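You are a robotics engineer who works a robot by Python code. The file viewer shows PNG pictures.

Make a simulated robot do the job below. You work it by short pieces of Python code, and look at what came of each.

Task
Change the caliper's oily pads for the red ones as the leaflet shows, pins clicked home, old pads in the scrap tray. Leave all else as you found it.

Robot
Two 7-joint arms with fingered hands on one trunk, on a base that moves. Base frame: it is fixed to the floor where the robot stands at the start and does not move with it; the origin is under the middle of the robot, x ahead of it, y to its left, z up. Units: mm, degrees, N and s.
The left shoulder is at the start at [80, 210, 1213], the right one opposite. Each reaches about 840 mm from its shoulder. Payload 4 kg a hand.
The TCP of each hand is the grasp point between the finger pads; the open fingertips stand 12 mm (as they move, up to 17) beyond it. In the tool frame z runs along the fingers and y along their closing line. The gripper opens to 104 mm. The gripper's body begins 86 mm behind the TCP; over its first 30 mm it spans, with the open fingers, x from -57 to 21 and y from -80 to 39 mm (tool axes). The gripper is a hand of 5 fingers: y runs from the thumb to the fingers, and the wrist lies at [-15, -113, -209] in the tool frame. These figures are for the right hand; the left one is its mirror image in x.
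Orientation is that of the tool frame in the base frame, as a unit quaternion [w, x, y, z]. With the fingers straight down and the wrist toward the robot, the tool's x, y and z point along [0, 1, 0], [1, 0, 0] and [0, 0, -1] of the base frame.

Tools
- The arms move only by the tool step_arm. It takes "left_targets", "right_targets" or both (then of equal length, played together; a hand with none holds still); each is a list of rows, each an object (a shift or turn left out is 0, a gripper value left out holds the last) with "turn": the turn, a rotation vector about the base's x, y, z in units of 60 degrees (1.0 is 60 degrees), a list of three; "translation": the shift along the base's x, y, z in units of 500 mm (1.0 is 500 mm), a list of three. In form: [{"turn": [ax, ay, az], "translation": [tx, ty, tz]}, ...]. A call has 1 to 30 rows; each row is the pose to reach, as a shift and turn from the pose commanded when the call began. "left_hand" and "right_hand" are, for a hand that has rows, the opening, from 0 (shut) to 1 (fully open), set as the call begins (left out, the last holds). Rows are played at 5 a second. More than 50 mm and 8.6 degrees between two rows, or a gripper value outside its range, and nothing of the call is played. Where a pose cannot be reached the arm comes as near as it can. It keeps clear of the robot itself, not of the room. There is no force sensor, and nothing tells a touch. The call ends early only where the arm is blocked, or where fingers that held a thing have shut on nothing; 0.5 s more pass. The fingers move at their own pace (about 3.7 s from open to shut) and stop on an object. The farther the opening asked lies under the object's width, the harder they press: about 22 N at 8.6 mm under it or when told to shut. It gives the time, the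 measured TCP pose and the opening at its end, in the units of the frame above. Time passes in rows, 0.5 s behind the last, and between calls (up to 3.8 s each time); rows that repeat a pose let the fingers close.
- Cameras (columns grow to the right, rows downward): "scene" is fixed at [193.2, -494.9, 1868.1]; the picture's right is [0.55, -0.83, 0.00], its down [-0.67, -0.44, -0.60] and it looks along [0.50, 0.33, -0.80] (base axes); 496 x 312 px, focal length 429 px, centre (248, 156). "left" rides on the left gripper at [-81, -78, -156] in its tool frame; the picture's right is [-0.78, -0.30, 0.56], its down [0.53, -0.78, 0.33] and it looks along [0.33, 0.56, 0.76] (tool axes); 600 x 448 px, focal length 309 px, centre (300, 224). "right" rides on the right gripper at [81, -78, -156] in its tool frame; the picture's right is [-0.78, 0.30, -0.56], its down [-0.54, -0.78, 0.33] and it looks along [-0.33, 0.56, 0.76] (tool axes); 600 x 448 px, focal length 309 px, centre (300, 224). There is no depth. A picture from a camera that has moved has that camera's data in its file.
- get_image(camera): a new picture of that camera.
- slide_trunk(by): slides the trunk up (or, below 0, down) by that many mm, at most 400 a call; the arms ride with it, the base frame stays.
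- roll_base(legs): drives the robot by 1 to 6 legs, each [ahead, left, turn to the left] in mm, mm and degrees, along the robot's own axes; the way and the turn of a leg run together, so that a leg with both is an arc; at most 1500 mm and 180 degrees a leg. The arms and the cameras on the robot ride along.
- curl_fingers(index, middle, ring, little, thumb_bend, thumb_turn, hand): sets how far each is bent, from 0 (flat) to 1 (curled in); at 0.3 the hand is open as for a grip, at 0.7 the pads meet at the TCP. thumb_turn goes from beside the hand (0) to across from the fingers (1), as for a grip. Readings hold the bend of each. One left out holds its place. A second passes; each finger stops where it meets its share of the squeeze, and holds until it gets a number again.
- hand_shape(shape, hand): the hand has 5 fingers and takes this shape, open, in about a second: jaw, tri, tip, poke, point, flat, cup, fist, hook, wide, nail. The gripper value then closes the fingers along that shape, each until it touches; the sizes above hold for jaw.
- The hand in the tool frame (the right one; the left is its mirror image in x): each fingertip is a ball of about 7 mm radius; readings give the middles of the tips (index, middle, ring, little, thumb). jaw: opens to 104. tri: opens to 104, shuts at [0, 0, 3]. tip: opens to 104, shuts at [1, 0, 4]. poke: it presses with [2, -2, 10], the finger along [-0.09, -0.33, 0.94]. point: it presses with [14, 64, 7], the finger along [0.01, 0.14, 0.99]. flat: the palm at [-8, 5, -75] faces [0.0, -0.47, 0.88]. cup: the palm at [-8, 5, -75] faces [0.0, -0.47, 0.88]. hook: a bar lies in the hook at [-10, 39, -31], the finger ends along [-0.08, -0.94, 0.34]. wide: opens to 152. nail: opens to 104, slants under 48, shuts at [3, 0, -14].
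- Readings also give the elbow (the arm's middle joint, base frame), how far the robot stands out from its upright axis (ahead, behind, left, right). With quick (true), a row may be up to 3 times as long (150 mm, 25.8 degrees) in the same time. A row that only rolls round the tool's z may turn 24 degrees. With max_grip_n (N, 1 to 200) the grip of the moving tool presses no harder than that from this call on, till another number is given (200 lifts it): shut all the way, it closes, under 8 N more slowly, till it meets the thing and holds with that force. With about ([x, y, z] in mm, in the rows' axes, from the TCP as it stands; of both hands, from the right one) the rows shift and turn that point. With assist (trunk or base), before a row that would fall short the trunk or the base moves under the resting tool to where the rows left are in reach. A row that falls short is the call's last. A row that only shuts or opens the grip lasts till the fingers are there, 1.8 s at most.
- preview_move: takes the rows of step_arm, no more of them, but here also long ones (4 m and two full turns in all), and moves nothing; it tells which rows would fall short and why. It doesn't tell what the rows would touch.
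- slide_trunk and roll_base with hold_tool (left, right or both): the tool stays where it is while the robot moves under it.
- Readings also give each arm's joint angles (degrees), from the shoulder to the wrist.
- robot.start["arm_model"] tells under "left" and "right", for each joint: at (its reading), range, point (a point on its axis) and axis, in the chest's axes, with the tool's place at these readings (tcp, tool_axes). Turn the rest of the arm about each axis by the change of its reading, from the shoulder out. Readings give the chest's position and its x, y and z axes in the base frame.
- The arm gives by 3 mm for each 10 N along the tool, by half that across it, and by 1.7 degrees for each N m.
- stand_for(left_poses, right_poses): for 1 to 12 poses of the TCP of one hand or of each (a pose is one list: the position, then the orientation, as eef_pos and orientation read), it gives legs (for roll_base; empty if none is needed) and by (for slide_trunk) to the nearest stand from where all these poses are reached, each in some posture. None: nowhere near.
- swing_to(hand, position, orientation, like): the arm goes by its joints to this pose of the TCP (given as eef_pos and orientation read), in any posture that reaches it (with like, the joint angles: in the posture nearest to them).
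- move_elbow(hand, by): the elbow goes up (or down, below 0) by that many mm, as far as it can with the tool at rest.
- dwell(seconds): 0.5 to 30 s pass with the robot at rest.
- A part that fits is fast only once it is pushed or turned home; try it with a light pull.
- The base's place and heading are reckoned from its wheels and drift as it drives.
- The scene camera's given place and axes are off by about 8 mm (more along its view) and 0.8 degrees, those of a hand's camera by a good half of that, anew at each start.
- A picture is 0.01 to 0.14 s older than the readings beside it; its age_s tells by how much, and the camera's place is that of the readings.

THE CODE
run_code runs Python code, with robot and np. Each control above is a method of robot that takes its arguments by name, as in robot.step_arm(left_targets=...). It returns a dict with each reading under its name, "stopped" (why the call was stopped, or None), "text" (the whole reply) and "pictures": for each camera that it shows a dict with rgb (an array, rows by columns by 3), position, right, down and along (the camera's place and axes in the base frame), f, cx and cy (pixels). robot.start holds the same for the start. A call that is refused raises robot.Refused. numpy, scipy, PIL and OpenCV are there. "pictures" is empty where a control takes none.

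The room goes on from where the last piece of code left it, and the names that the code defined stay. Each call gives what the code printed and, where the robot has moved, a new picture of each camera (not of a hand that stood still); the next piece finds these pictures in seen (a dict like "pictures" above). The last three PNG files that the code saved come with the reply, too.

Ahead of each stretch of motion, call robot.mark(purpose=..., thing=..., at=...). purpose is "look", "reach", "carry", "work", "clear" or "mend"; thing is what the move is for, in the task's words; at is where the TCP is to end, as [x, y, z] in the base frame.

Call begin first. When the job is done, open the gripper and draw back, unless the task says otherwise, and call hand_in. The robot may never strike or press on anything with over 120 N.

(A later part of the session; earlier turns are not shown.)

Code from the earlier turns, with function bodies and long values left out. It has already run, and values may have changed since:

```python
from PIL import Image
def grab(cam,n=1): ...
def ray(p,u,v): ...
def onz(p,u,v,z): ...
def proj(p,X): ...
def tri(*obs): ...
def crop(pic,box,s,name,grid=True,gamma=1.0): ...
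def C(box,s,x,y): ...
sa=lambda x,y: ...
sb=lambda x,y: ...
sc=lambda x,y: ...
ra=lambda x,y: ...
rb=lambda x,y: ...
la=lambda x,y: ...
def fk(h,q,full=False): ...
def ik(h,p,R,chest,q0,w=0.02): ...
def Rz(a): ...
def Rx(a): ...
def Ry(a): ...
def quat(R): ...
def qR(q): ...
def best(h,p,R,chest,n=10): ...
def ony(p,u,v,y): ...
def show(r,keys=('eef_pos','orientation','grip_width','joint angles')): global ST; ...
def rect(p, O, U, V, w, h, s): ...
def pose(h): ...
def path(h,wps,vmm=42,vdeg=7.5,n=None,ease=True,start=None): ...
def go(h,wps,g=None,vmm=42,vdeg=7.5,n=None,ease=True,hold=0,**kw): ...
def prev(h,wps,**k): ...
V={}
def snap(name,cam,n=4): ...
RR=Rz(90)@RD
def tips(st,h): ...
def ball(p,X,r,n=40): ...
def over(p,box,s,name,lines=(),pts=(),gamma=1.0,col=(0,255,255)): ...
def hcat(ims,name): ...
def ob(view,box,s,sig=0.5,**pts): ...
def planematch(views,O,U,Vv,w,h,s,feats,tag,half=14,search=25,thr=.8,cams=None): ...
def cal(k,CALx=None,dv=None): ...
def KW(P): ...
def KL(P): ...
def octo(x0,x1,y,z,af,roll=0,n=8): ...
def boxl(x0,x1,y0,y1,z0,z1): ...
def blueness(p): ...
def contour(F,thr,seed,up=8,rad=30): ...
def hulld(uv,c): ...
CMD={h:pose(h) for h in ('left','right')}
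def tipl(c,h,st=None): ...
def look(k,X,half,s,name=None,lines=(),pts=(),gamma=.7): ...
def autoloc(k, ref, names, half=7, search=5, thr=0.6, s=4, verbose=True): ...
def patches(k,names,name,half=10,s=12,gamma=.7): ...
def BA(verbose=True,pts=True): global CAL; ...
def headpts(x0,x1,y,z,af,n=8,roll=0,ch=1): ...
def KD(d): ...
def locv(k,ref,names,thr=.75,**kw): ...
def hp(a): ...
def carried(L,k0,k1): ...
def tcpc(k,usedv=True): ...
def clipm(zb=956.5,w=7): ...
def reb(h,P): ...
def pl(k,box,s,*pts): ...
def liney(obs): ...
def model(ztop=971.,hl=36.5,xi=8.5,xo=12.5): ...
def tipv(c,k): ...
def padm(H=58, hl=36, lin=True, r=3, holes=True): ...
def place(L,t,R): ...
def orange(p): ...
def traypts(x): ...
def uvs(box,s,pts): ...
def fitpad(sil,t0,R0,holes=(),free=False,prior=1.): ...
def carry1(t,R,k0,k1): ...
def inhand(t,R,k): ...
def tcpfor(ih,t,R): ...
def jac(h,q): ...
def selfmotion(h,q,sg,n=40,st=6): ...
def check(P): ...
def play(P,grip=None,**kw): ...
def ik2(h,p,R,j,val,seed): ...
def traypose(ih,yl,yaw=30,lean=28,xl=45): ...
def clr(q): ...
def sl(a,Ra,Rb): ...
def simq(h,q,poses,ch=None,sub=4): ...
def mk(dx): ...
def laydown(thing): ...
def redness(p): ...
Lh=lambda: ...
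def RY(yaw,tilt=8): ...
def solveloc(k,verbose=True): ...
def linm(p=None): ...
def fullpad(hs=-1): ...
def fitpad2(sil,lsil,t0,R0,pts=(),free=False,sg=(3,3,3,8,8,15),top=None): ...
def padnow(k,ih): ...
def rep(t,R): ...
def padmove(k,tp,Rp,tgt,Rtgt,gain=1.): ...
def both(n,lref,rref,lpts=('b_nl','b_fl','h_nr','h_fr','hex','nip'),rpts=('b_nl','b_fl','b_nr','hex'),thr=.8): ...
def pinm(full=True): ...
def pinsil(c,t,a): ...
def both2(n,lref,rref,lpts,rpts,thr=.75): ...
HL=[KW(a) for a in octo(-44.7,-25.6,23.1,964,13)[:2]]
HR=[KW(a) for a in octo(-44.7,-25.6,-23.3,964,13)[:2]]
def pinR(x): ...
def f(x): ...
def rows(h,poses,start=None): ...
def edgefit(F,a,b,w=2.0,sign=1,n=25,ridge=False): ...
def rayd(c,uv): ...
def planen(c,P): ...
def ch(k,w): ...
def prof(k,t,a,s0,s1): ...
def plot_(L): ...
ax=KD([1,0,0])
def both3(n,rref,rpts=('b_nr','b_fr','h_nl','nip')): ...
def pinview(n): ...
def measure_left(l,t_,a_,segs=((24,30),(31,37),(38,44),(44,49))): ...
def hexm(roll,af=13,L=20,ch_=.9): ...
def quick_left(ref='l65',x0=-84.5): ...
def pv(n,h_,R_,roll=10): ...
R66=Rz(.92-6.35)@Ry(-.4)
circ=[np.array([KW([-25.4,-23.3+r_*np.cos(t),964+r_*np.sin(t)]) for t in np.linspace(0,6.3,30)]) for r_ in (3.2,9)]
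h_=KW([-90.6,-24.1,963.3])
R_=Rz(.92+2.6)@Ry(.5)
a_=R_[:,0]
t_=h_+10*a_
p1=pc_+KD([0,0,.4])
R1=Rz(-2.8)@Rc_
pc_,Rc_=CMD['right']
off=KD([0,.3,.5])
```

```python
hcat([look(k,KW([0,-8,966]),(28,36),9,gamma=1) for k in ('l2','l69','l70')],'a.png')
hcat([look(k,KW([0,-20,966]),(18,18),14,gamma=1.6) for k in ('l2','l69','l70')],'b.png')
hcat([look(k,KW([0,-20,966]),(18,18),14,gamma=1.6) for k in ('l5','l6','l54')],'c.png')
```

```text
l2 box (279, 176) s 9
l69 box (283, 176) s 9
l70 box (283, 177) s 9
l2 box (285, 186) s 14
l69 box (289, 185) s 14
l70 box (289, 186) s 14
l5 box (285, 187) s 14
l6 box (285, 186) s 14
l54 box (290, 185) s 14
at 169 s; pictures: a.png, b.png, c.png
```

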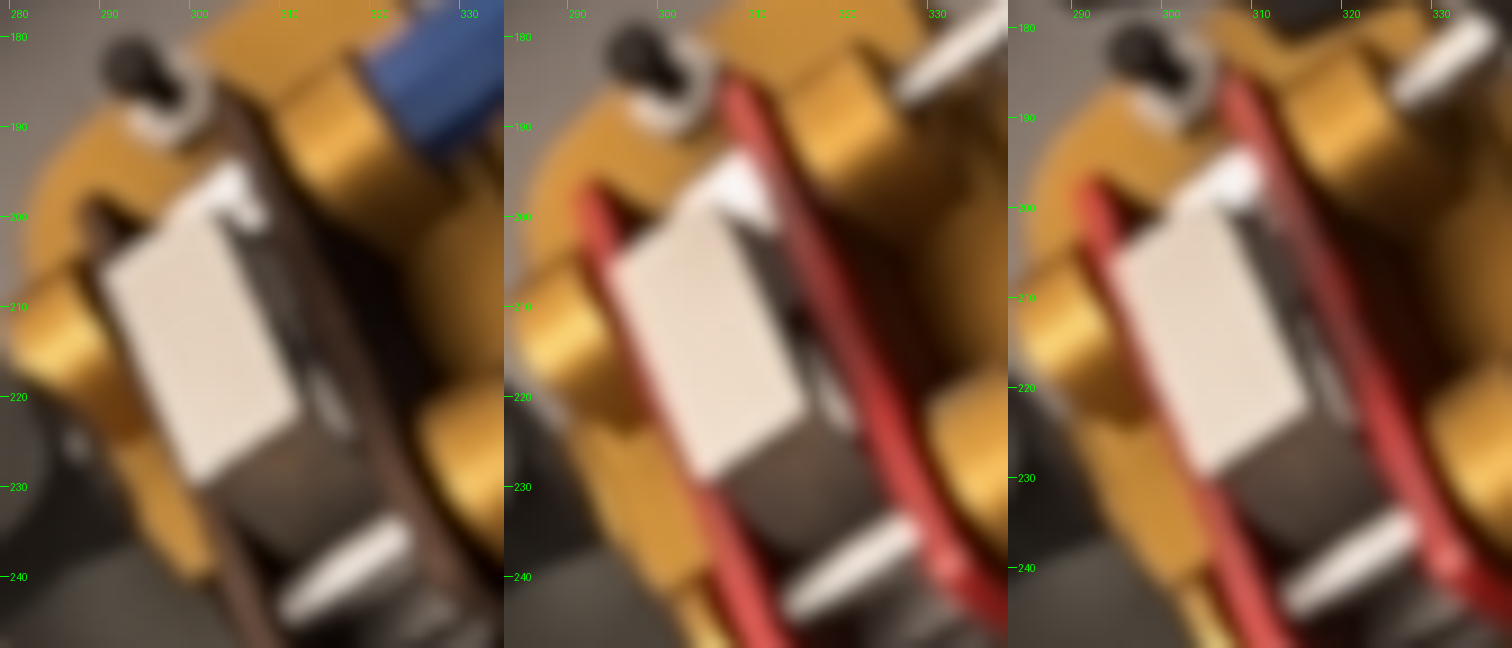

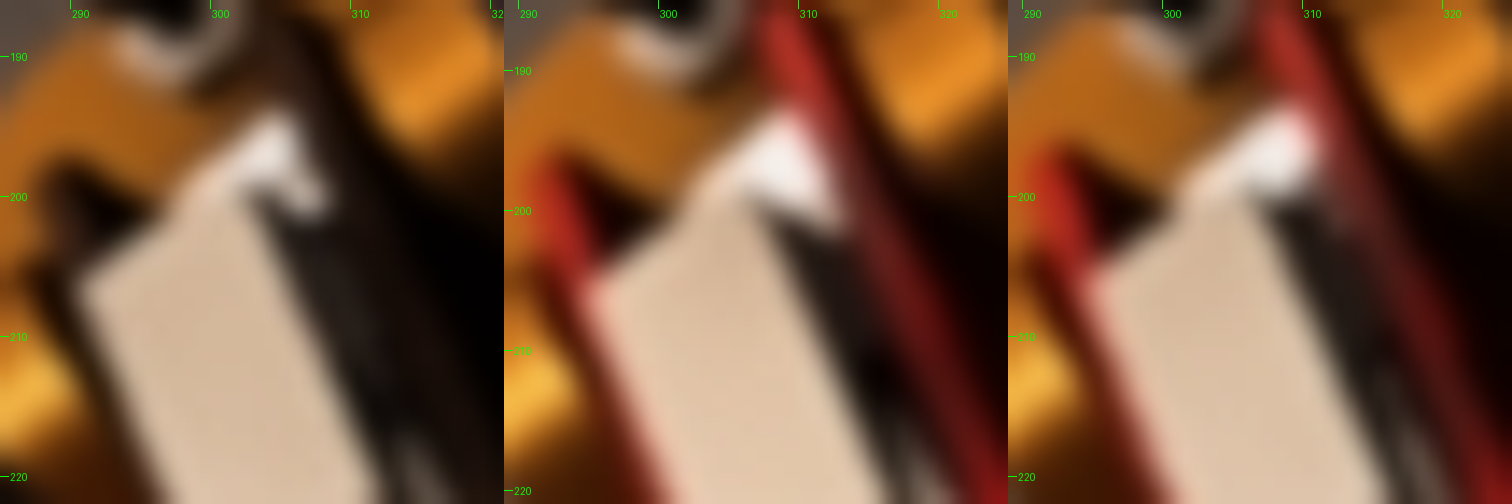

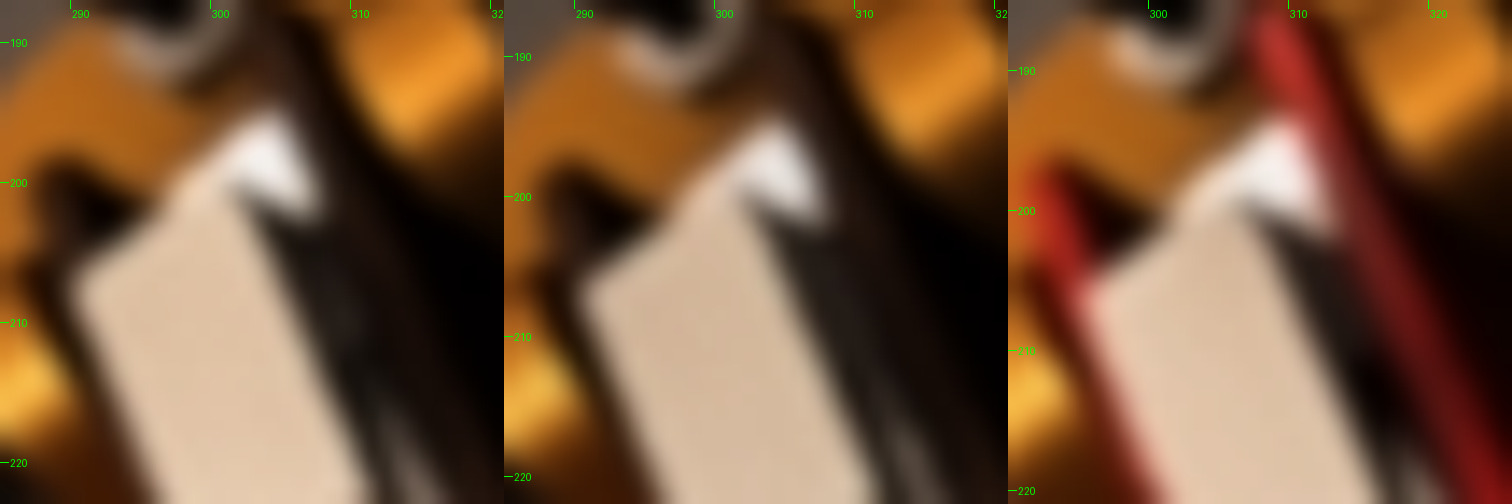

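```python
pc_,Rc_=CMD['right']
r=play({'right':[(pc_+ax*d,Rc_) for d in (3,7.5,12,16.5,20)]})
both3(71,'r70');pinview(71)
hcat([look(k,KW([0,-8,966]),(28,36),9,gamma=1) for k in ('l2','l70','l71')],'a.png')
```

```text
t 170.7 stopped None
  left eef_pos=[678.4, -82.3, 1051.4] orientation=[-0.002, 1.0, 0.007, 0.0] grip_width=30.5 joint angles=[-6.1, 35.5, -17.7, 83.3, 44.2, -97.2, -53.4]
  right eef_pos=[643.3, -197.6, 967.2] orientation=[0.0, 0.04, 0.999, 0.003] grip_width=13.6 joint angles=[61.9, 50.6, -92.5, 90.1, 82.9, -68.1, -62.2]
    right meas-cmd [-3.1  1.1 -1.2] [0.26, 0.21, 0.66]
l71 loc [('b_nl', [0.4, -0.1]), ('b_fl', [0.1, 0.1]), ('b_nr', [-0.3, 0.2]), ('hex', [0.1, -0.1]), ('h_fr', [-0.0, -0.2]), ('h_nr', [-0.2, 0.2])] [0.18, -0.19, -0.86, 0.01, -0.06, 0.02]
r71 [('b_nr', 0.99, [0.75, -2.25]), ('b_fr', 0.99, [1.0, -2.25]), ('h_nl', 1.0, [1.0, -2.5]), ('nip', 0.64, [0.75, -1.5])]
r71 loc [('b_nr', [0.1, -0.1]), ('b_fr', [-0.1, -0.1]), ('h_nl', [-0.0, 0.0])] [-0.3, 1.55, -0.3, 0.12, 0.07, 0.08]
13.6 [3.3, 10.9, 2.9] [3.3, -10.8, 2.3] [ 643.3 -196.5  968.1]
head [-47.2 -22.4 963.8] tip [ 17.8 -22.1 963.9]
l71 box (296, 145) s 9
r71 box (259, 242) s 11
l2 box (279, 176) s 9
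l70 box (283, 177) s 9
l71 box (284, 176) s 9
at 171 s; pictures: scene, right, b.png, a.png
```

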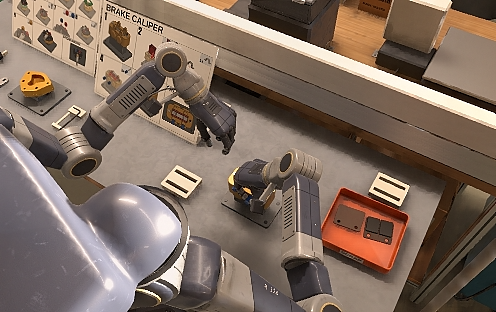

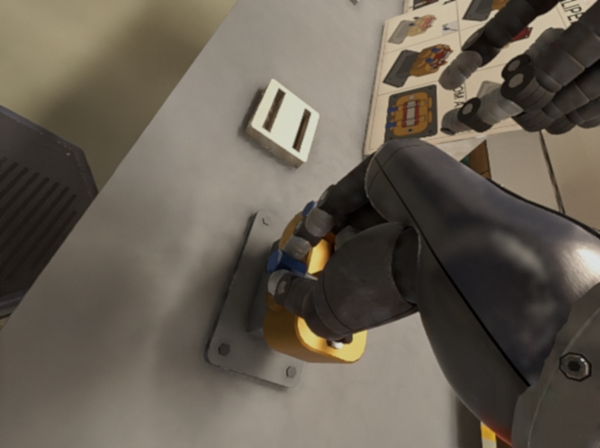

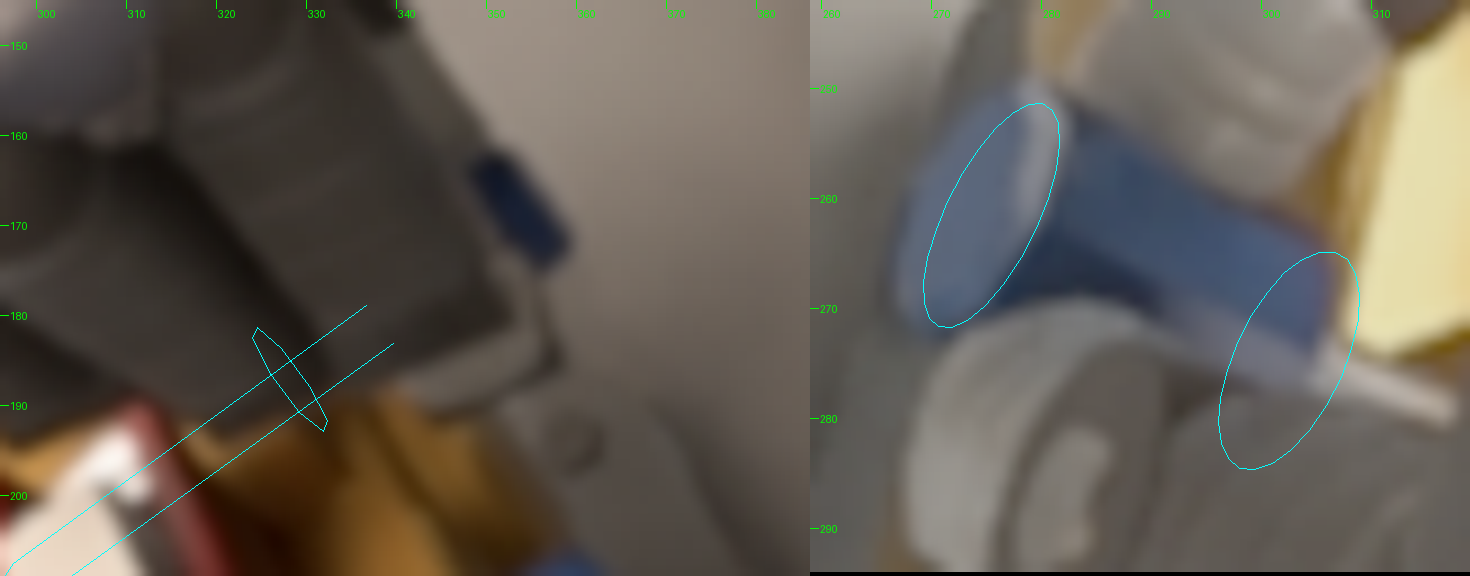

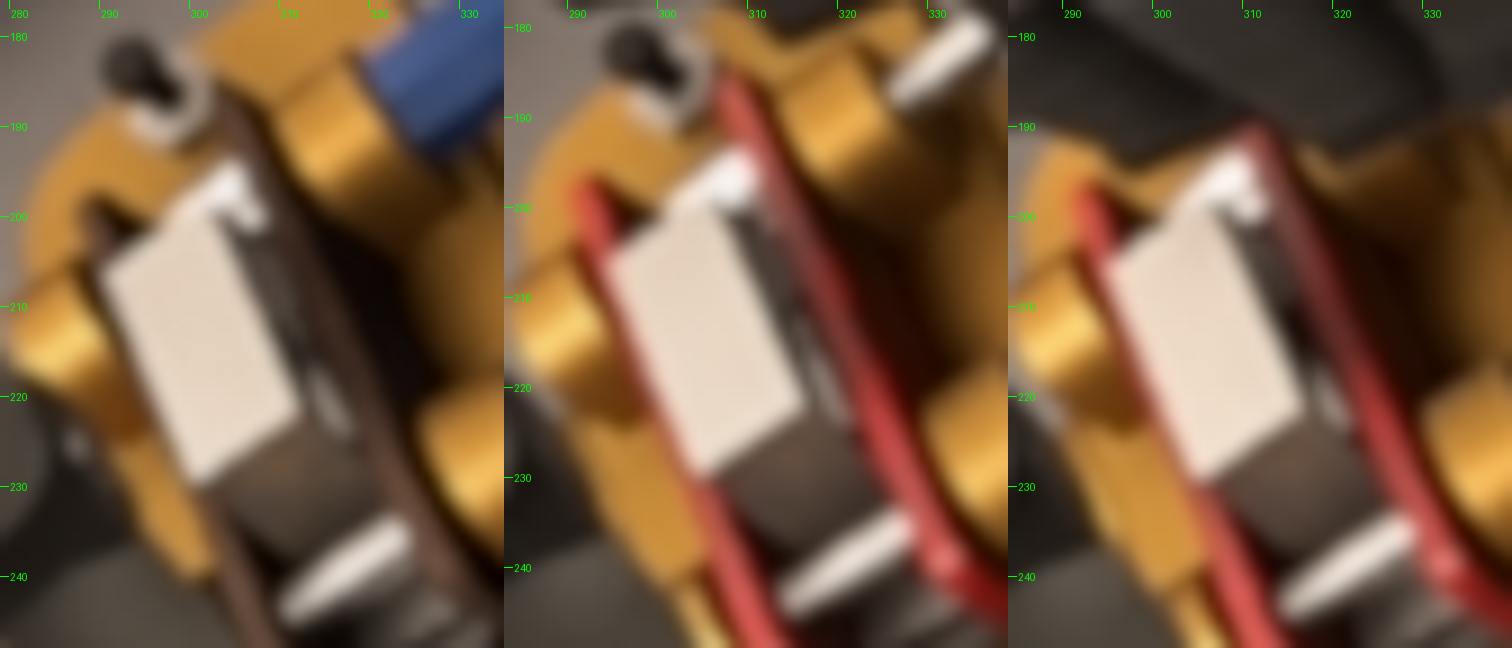

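```python
pc_,Rc_=CMD['right']
off=KD([0,-.9,0])
r=play({'right':[(pc_+ax*d+off*min(1,d/3),Rc_) for d in (2.5,5.5,8)]})
both3(72,'r71',('b_nr','b_fr','h_nl','b_nl'));pinview(72)
def headview(ks,name='a.png'):
    hcat([look(k,KW([-38,-23.3,964]),(30,26),9,lines=place(hexm(0,13.5),KW([-25.4,-23.3,964]),Rz(.92))[1:3],gamma=.55) for k in ks],name)
headview(('r3','r4','r72'))
hcat([look(k,KW([-40,-23.3,964]),(24,22),11,lines=HR,gamma=.55) for k in ('l2','l71','l72')],'c.png')
```

```text
t 171.8 stopped None
  left eef_pos=[677.3, -82.6, 1052.4] orientation=[-0.002, 1.0, 0.007, 0.0] grip_width=30.5 joint angles=[-6.1, 35.5, -17.7, 83.4, 44.2, -97.2, -53.4]
  right eef_pos=[650.4, -198.9, 967.1] orientation=[0.0, 0.04, 0.999, 0.003] grip_width=13.6 joint angles=[60.3, 50.9, -91.3, 88.3, 83.6, -68.2, -62.8]
    right meas-cmd [-4.   0.6 -1.3] [0.26, 0.21, 0.66]
l72 loc [('b_nl', [0.3, -0.1]), ('b_fl', [0.1, -0.0]), ('b_nr', [-0.3, 0.1]), ('hex', [0.1, 0.1]), ('h_fr', [0.1, -0.3]), ('h_nr', [-0.3, 0.3])] [0.29, -0.06, -1.07, -0.01, -0.03, 0.02]
r72 [('b_nr', 0.99, [0.0, -1.0]), ('b_fr', 0.99, [-0.25, -0.75]), ('h_nl', 1.0, [0.5, -1.75]), ('b_nl', 0.97, [0.0, -1.0])]
r72 loc [('b_nr', [0.0, -0.3]), ('b_fr', [0.1, 0.2]), ('h_nl', [-0.1, -0.1]), ('b_nl', [0.0, 0.1])] [-0.08, 0.35, 0.31, 0.07, -0.01, 0.07]
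13.6 [3.3, 10.9, 2.9] [3.3, -10.8, 2.3] [ 650.8 -196.6  967.6]
head [-39.8 -22.6 963.3] tip [ 25.2 -22.3 963.4]
l72 box (296, 145) s 9
r72 box (259, 242) s 11
r3 box (253, 241) s 9
r4 box (257, 241) s 9
r72 box (262, 244) s 9
l2 box (311, 157) s 11
l71 box (316, 156) s 11
l72 box (315, 156) s 11
at 172 s; pictures: scene, right, b.png, a.png, c.png
```

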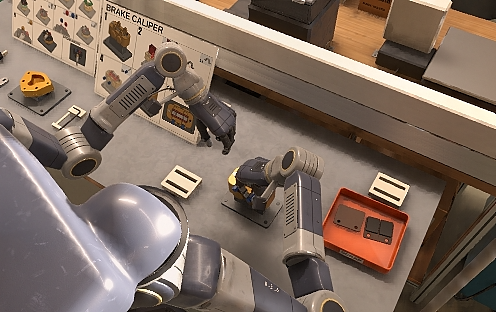

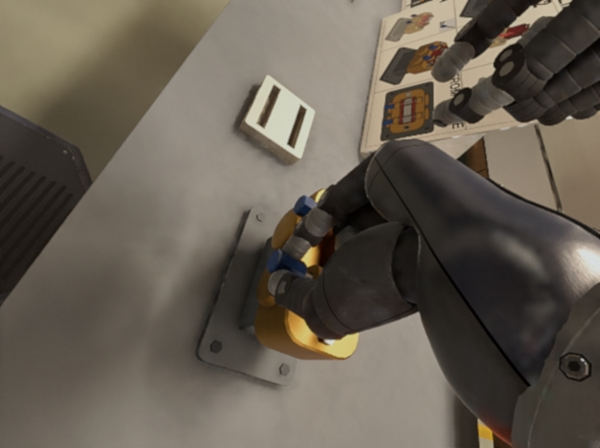

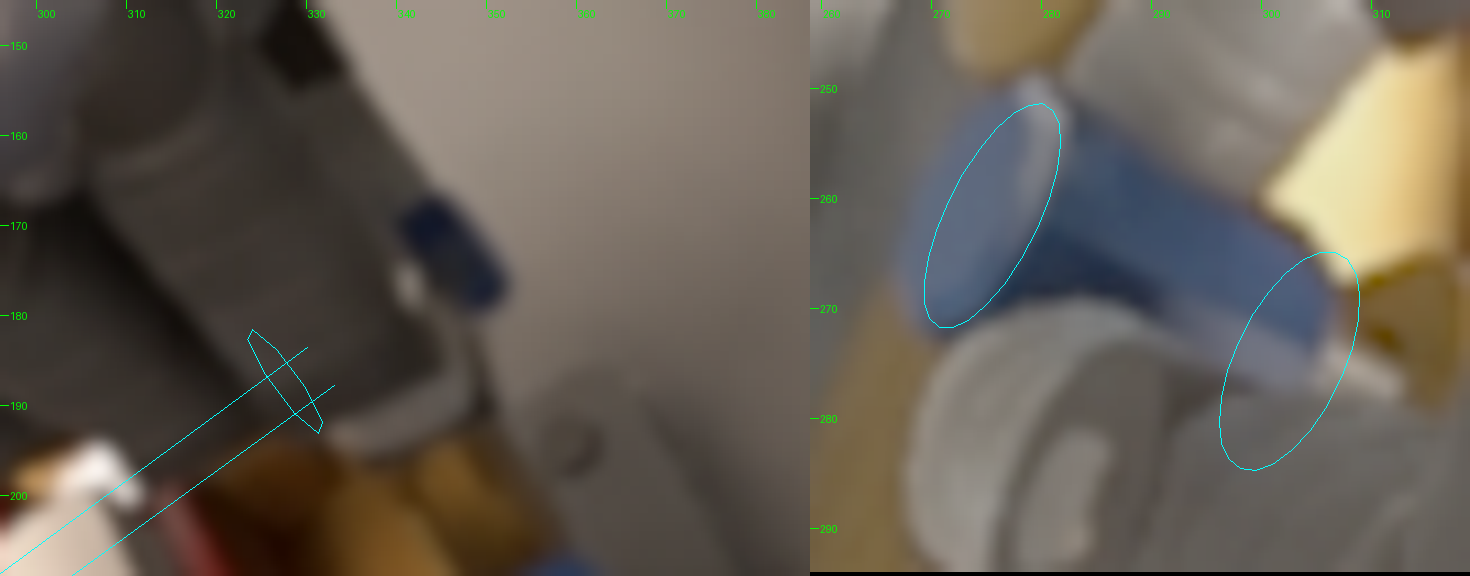

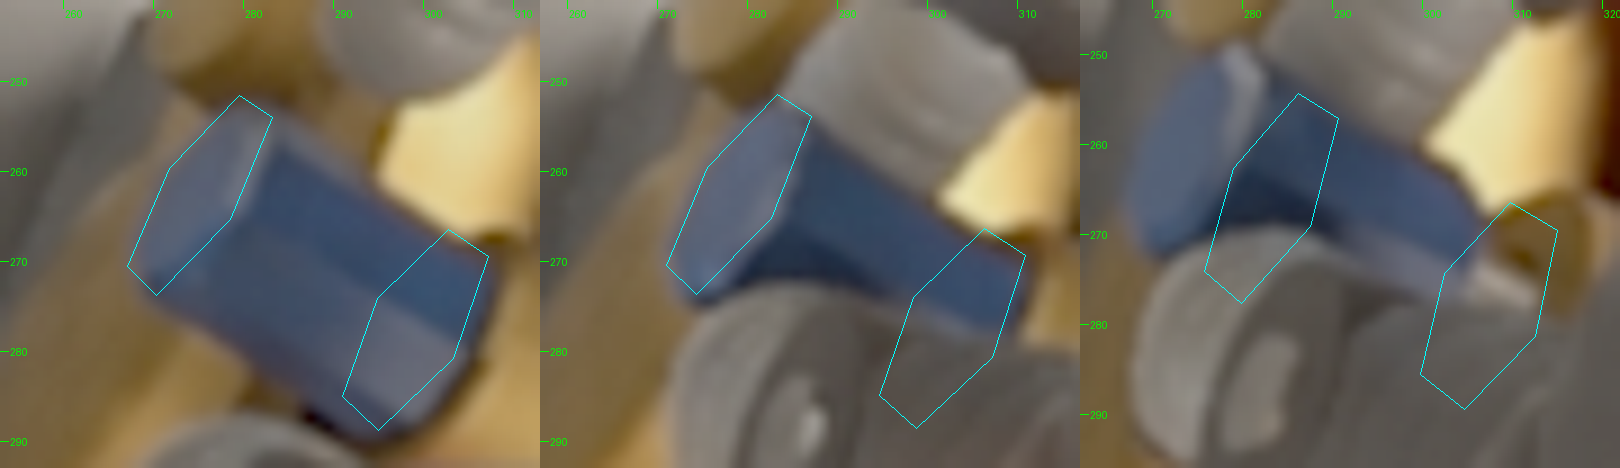

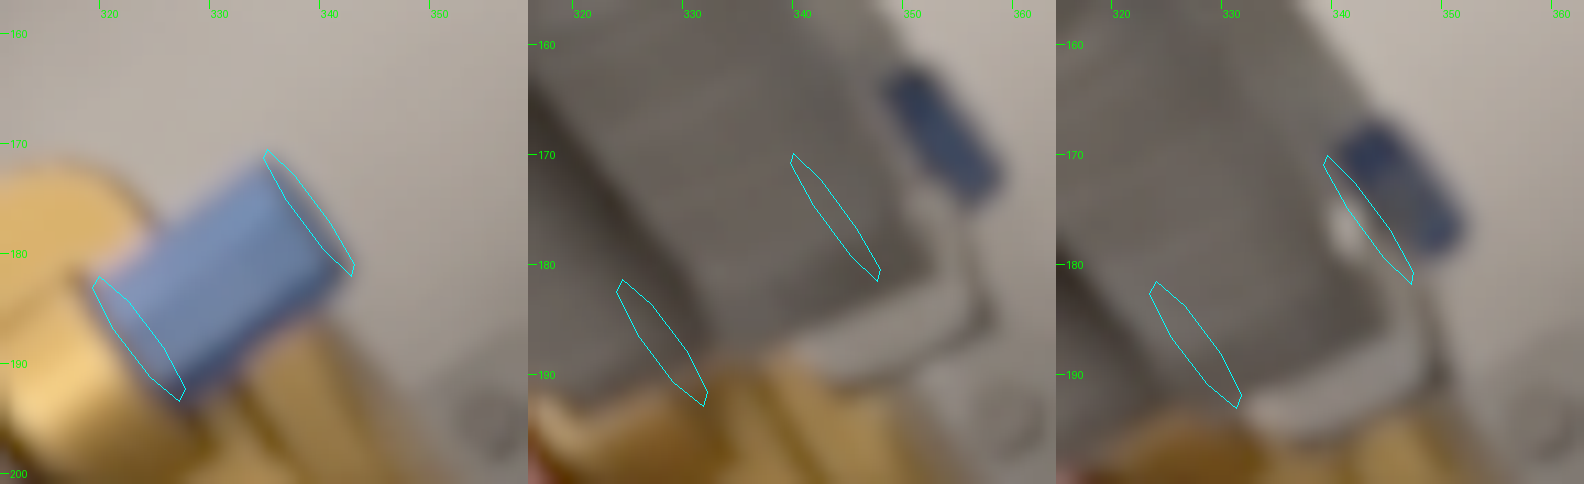

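```python
pc_,Rc_=CMD['right']
r=play({'right':[(pc_+ax*d,Rc_) for d in (3,6,8,9.5)]})
both3(73,'r72',('b_nr','b_fr','h_nl','b_nl'))
headview(('r3','r72','r73'))
hcat([look(k,KW([-40,-23.3,964]),(24,22),11,lines=HR,gamma=.55) for k in ('l2','l72','l73')],'c.png')
```

```text
t 172.9 stopped None
  left eef_pos=[677.6, -82.0, 1051.8] orientation=[-0.002, 1.0, 0.007, 0.001] grip_width=30.5 joint angles=[-6.1, 35.5, -17.7, 83.3, 44.2, -97.2, -53.4]
  right eef_pos=[657.8, -197.8, 966.6] orientation=[-0.002, 0.039, 0.999, 0.004] grip_width=13.6 joint angles=[58.3, 51.3, -90.0, 86.3, 84.4, -68.6, -63.5]
    right meas-cmd [-6.1  1.5 -1.8] [0.39, 0.44, 0.78]
l73 loc [('b_nl', [0.2, -0.1]), ('b_fl', [0.1, 0.0]), ('b_nr', [-0.0, 0.2]), ('hex', [0.1, 0.1]), ('h_fr', [-0.1, -0.3]), ('h_nr', [-0.2, 0.3])] [1.07, -0.3, -1.09, -0.02, -0.16, -0.07]
r73 [('b_nr', 0.99, [-0.75, -1.25]), ('b_fr', 0.98, [-1.0, -1.0]), ('h_nl', 1.0, [-0.5, -1.25]), ('b_nl', 0.97, [-0.75, -0.75])]
r73 loc [('b_nr', [0.1, -0.4]), ('b_fr', [0.1, 0.1]), ('h_nl', [-0.1, -0.0]), ('b_nl', [-0.1, 0.3])] [0.45, 0.72, -0.08, 0.05, -0.08, 0.04]
13.6 [1.1, 11.0, 3.4] [3.8, -12.4, 2.4] [ 657.5 -195.8  968.2]
r3 box (253, 241) s 9
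r72 box (262, 244) s 9
r73 box (252, 240) s 9
l2 box (311, 157) s 11
l72 box (315, 156) s 11
l73 box (315, 157) s 11
at 173 s; pictures: scene, right, a.png, c.png
```

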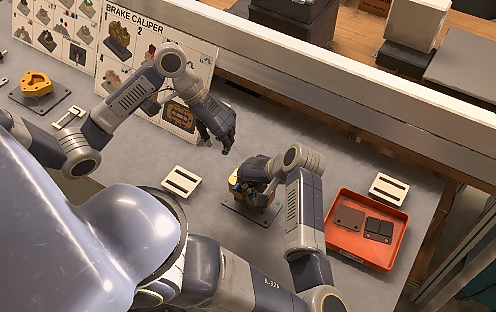

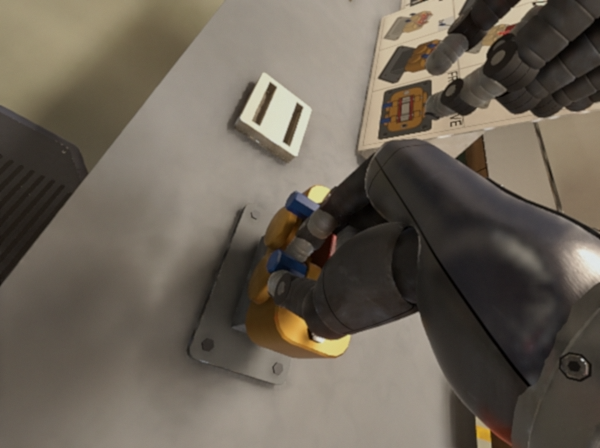

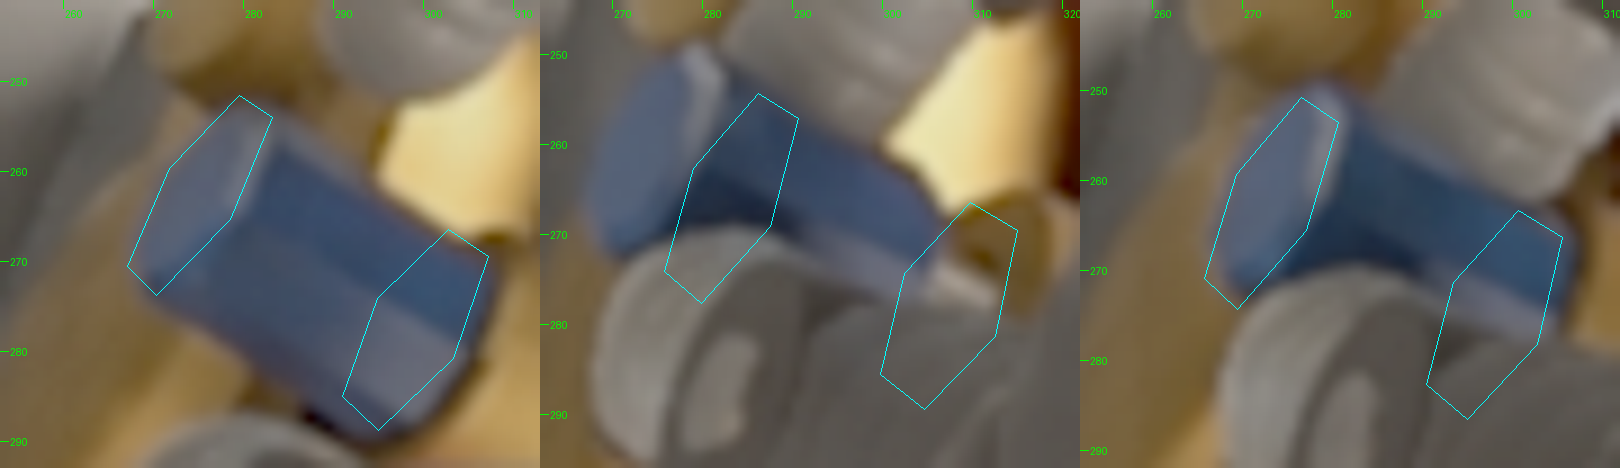

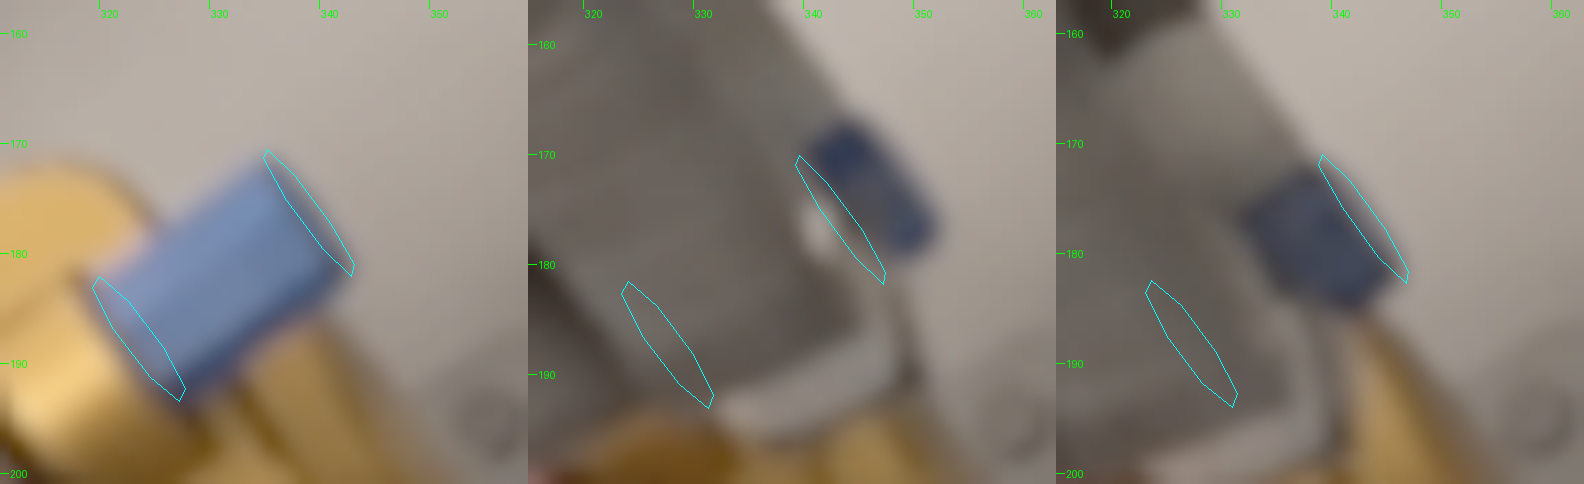

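```python
pc_,Rc_=CMD['right']
robot.mark(purpose='work',thing='right pin',at=(pc_-ax*10.5).tolist())
r=play({'right':[(pc_-ax*d,Rc_) for d in (4,8,10.5)]})
both3(74,'r73',('b_nr','b_fr','h_nl','b_nl'))
headview(('r3','r73','r74'))
hcat([look(k,KW([-40,-23.3,964]),(24,22),11,lines=HR,gamma=.55) for k in ('l2','l73','l74')],'c.png')
```

```text
t 173.6 stopped None
  left eef_pos=[679.1, -82.0, 1052.0] orientation=[-0.002, 1.0, 0.007, 0.0] grip_width=30.5 joint angles=[-6.1, 35.4, -17.8, 83.6, 44.2, -97.3, -53.3]
  right eef_pos=[654.5, -198.8, 967.9] orientation=[0.004, 0.045, 0.999, 0.004] grip_width=14.0 joint angles=[60.5, 51.5, -91.7, 88.6, 83.9, -67.3, -62.7]
    right meas-cmd [ 1.1  0.7 -0.5] [0.36, -0.25, 0.09]
l74 loc [('b_nl', [0.3, -0.2]), ('b_fl', [0.1, -0.0]), ('b_nr', [-0.6, 0.2]), ('hex', [0.4, -0.1]), ('h_fr', [0.0, -0.1]), ('h_nr', [-0.3, 0.3])] [-0.18, -0.04, -1.36, 0.02, -0.01, -0.01]
r74 [('b_nr', 0.99, [1.0, -1.0]), ('b_fr', 0.99, [0.75, -0.5]), ('h_nl', 1.0, [1.0, -1.5]), ('b_nl', 0.99, [1.0, -0.75])]
r74 loc [('b_nr', [-0.0, -0.4]), ('b_fr', [0.1, 0.3]), ('h_nl', [0.0, -0.1]), ('b_nl', [-0.1, 0.0])] [-0.58, 0.38, 0.16, 0.07, 0.07, 0.02]
14.0 [1.1, 12.5, 3.5] [0.7, -10.7, 2.4] [ 656.  -197.   967.9]
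r3 box (253, 241) s 9
r73 box (252, 240) s 9
r74 box (254, 240) s 9
l2 box (311, 157) s 11
l73 box (315, 157) s 11
l74 box (316, 155) s 11
at 174 s; pictures: scene, a.png, c.png
```

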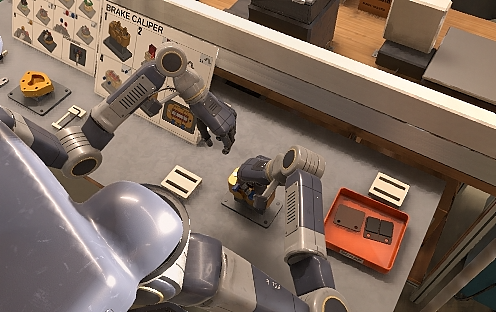

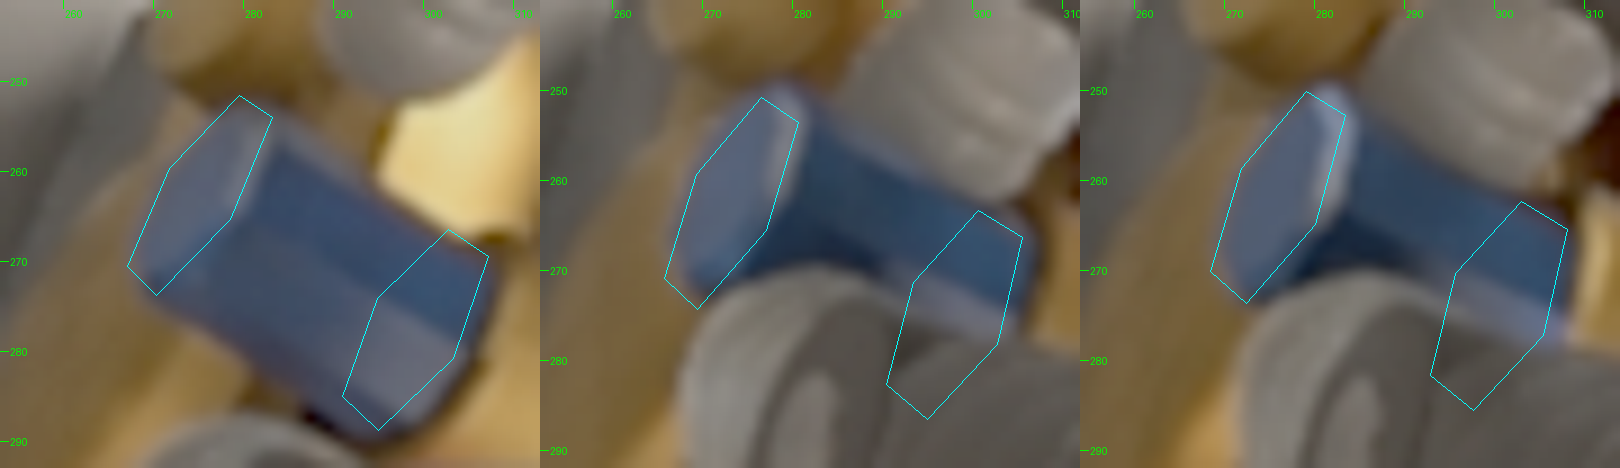

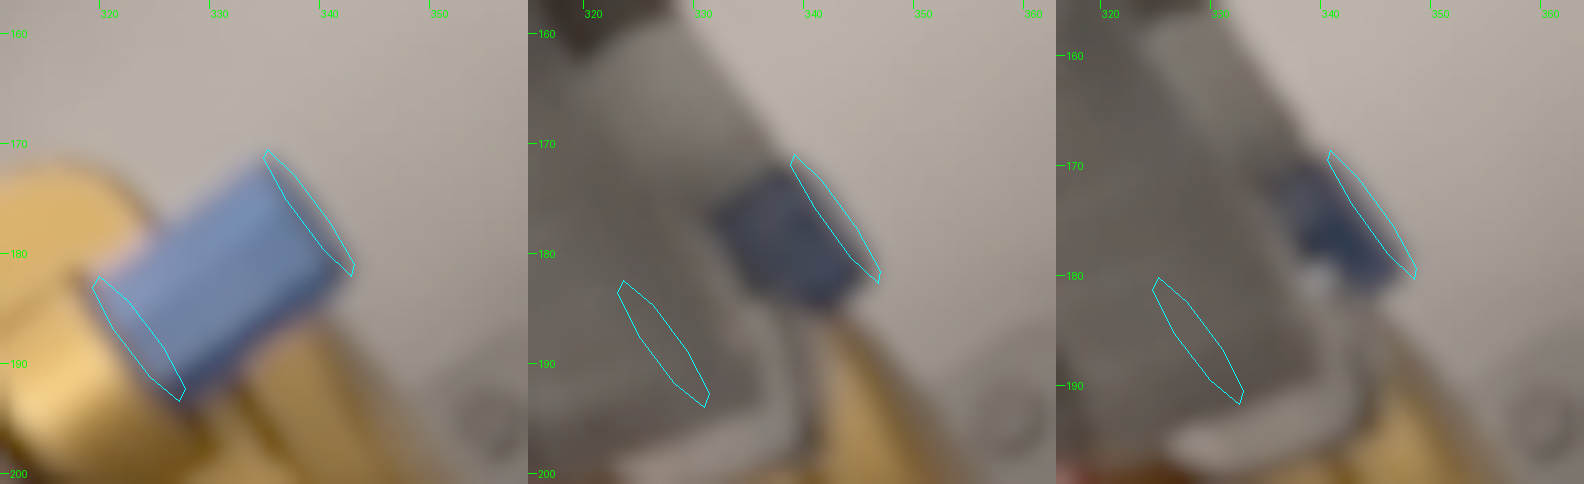

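```python
pc_,Rc_=CMD['right']
p1=pc_+ax*1.8;end=np.array([575.,-350.,1060.])
robot.mark(purpose='clear',thing='right pin',at=end.tolist())
ps_=[(p1,Rc_)]*4+path('right',[(p1+[-3,0,28],Rc_,14),(p1+[-32,-50,68],sl(.4,Rc_,RR)),(end,RR)],vmm=34,start=(p1,Rc_))
r=play({'right':ps_},{'right':32})
snap('l75','left',12);snap('r75','right',12);snap('s75','scene',8)
autoloc('l75','l54',('b_nl','b_fl','b_nr','hex','nip','h_fr','h_nr'),thr=.85,verbose=False);solveloc('l75')
hcat([look(k,KW([-10,0,964]),(55,50),7,lines=HR+HL,gamma=.8) for k in ('l2','l75')],'a.png')
look('r75',KW([-10,0,950]),(70,60),7,'b.png',gamma=.8)
hcat([crop(V['s2'],(150,130,430,290),3,'/tmp/x.jpg'),crop(V['s75'],(150,130,430,290),3,'/tmp/x.jpg')],'c.png')
```

```text
t 176.7 stopped None
  left eef_pos=[677.2, -83.4, 1052.0] orientation=[-0.002, 1.0, 0.007, 0.0] grip_width=30.5 joint angles=[-6.0, 35.5, -17.7, 83.5, 44.2, -97.3, -53.4]
  right eef_pos=[576.3, -351.6, 1059.9] orientation=[0.003, -0.001, 1.0, 0.003] grip_width=32.9 joint angles=[86.9, 62.2, -86.0, 98.2, 99.7, -90.4, -79.0]
    right meas-cmd [ 1.3 -1.6 -0.1] [0.34, -0.34, 0.11]
l75 loc [('b_nl', [0.4, -0.2]), ('b_fl', [0.0, -0.0]), ('b_nr', [-0.1, 0.3]), ('hex', [-0.0, -0.3]), ('nip', [-0.0, 0.3]), ('h_fr', [-0.0, -0.4]), ('h_nr', [-0.1, 0.3])] [0.04, -0.9, -0.8, -0.05, 0.04, -0.01]
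l2 box (264, 164) s 7
l75 box (268, 163) s 7
r75 box (282, 149) s 7
at 177 s; pictures: scene, right, a.png, b.png, c.png
```

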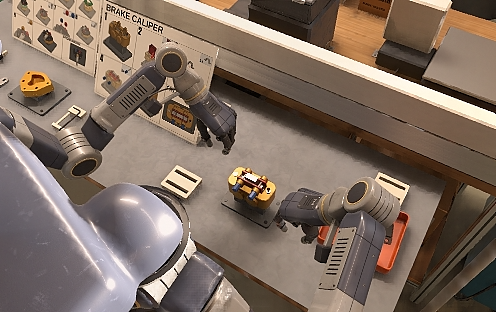

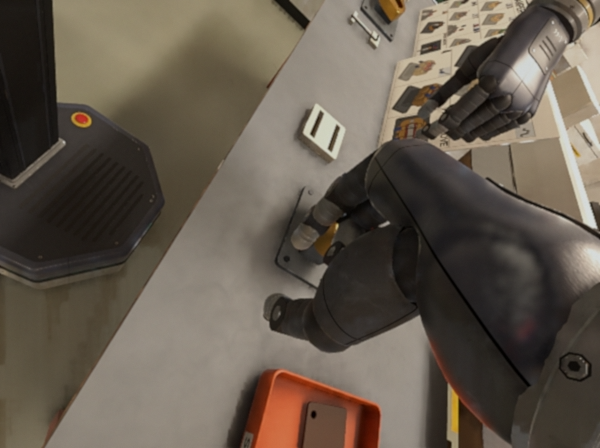

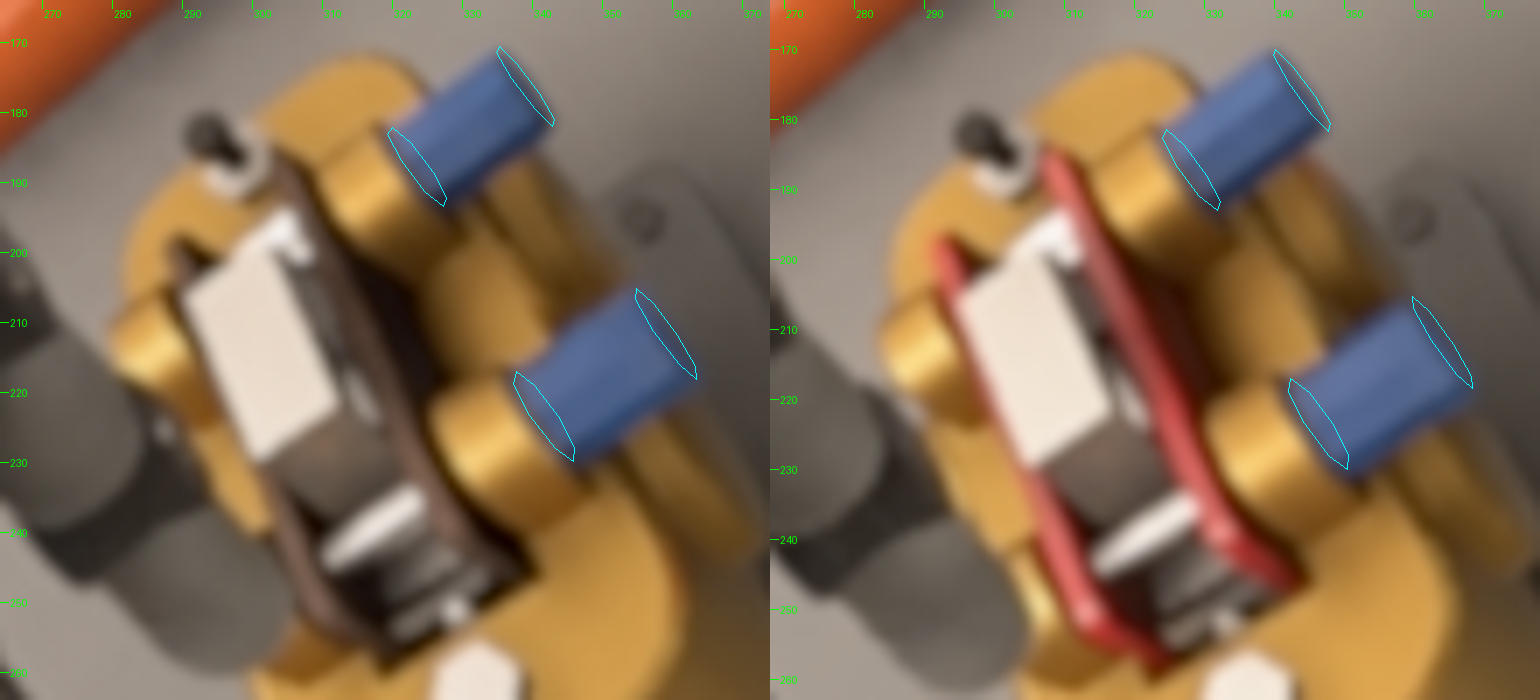

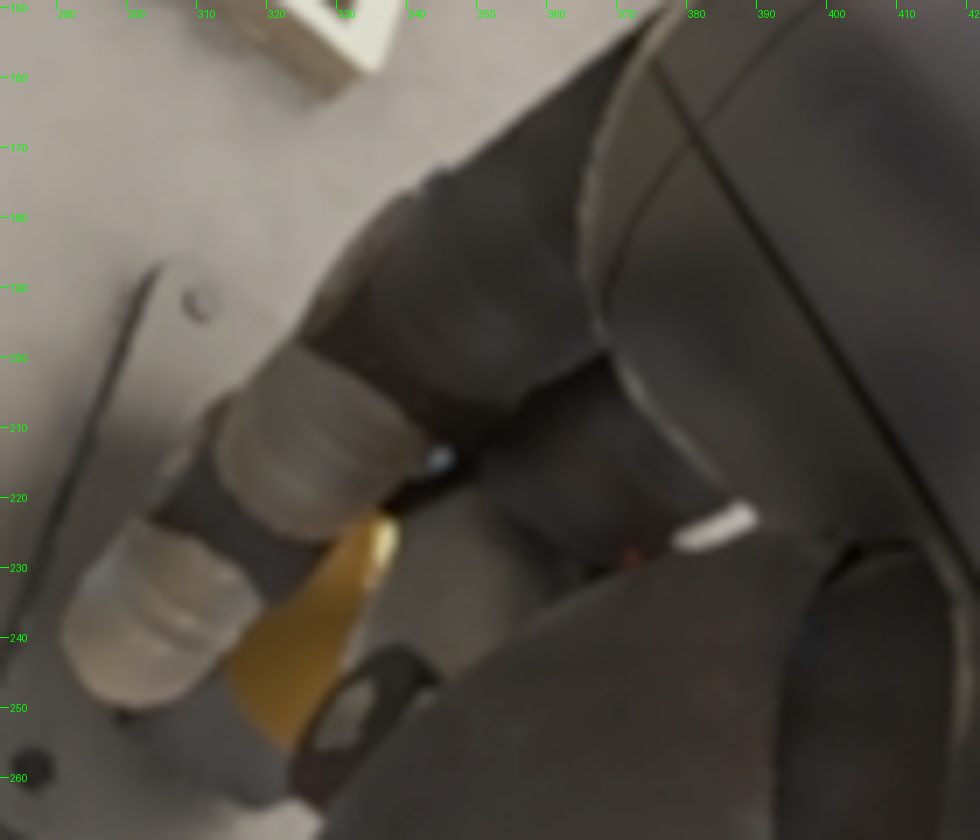

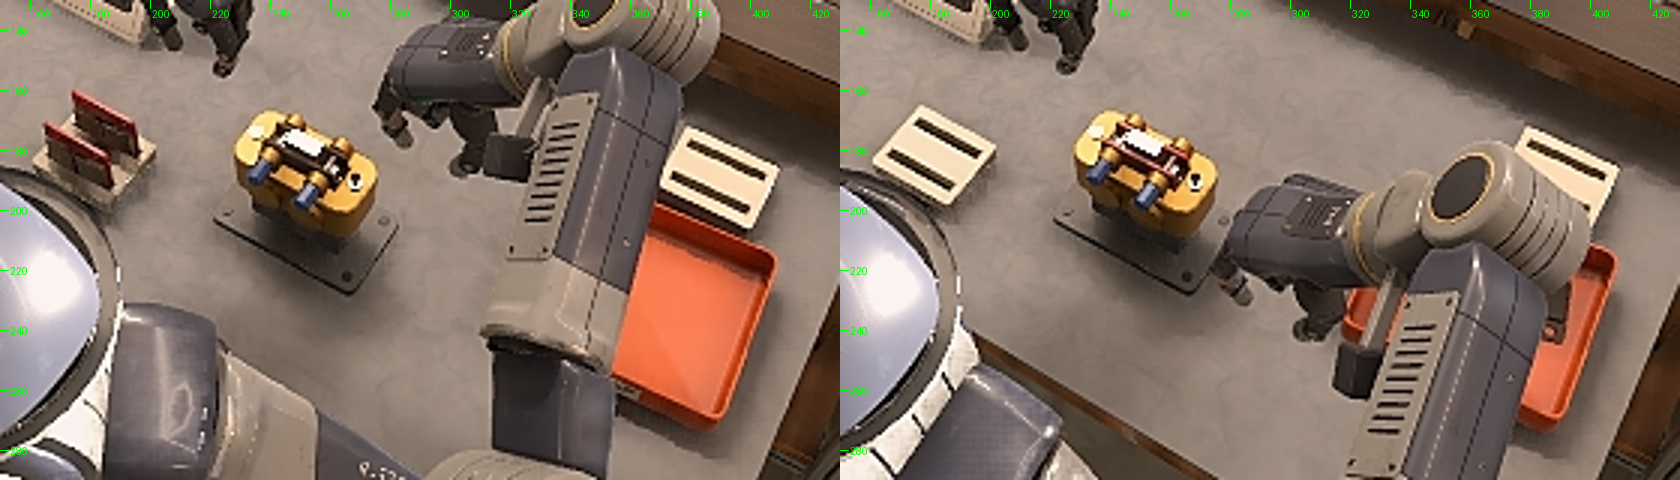

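```python
Image.fromarray(V['l1']['rgb'].astype(np.uint8)).resize((1500,1120),Image.LANCZOS).save('a.png')
crop(V['s0'],(85,0,230,150),8,'b.png')
Image.fromarray(V['l75']['rgb'].astype(np.uint8)).resize((1200,896),Image.LANCZOS).save('c.png')
```

```text
at 177 s; pictures: a.png, b.png, c.png
```

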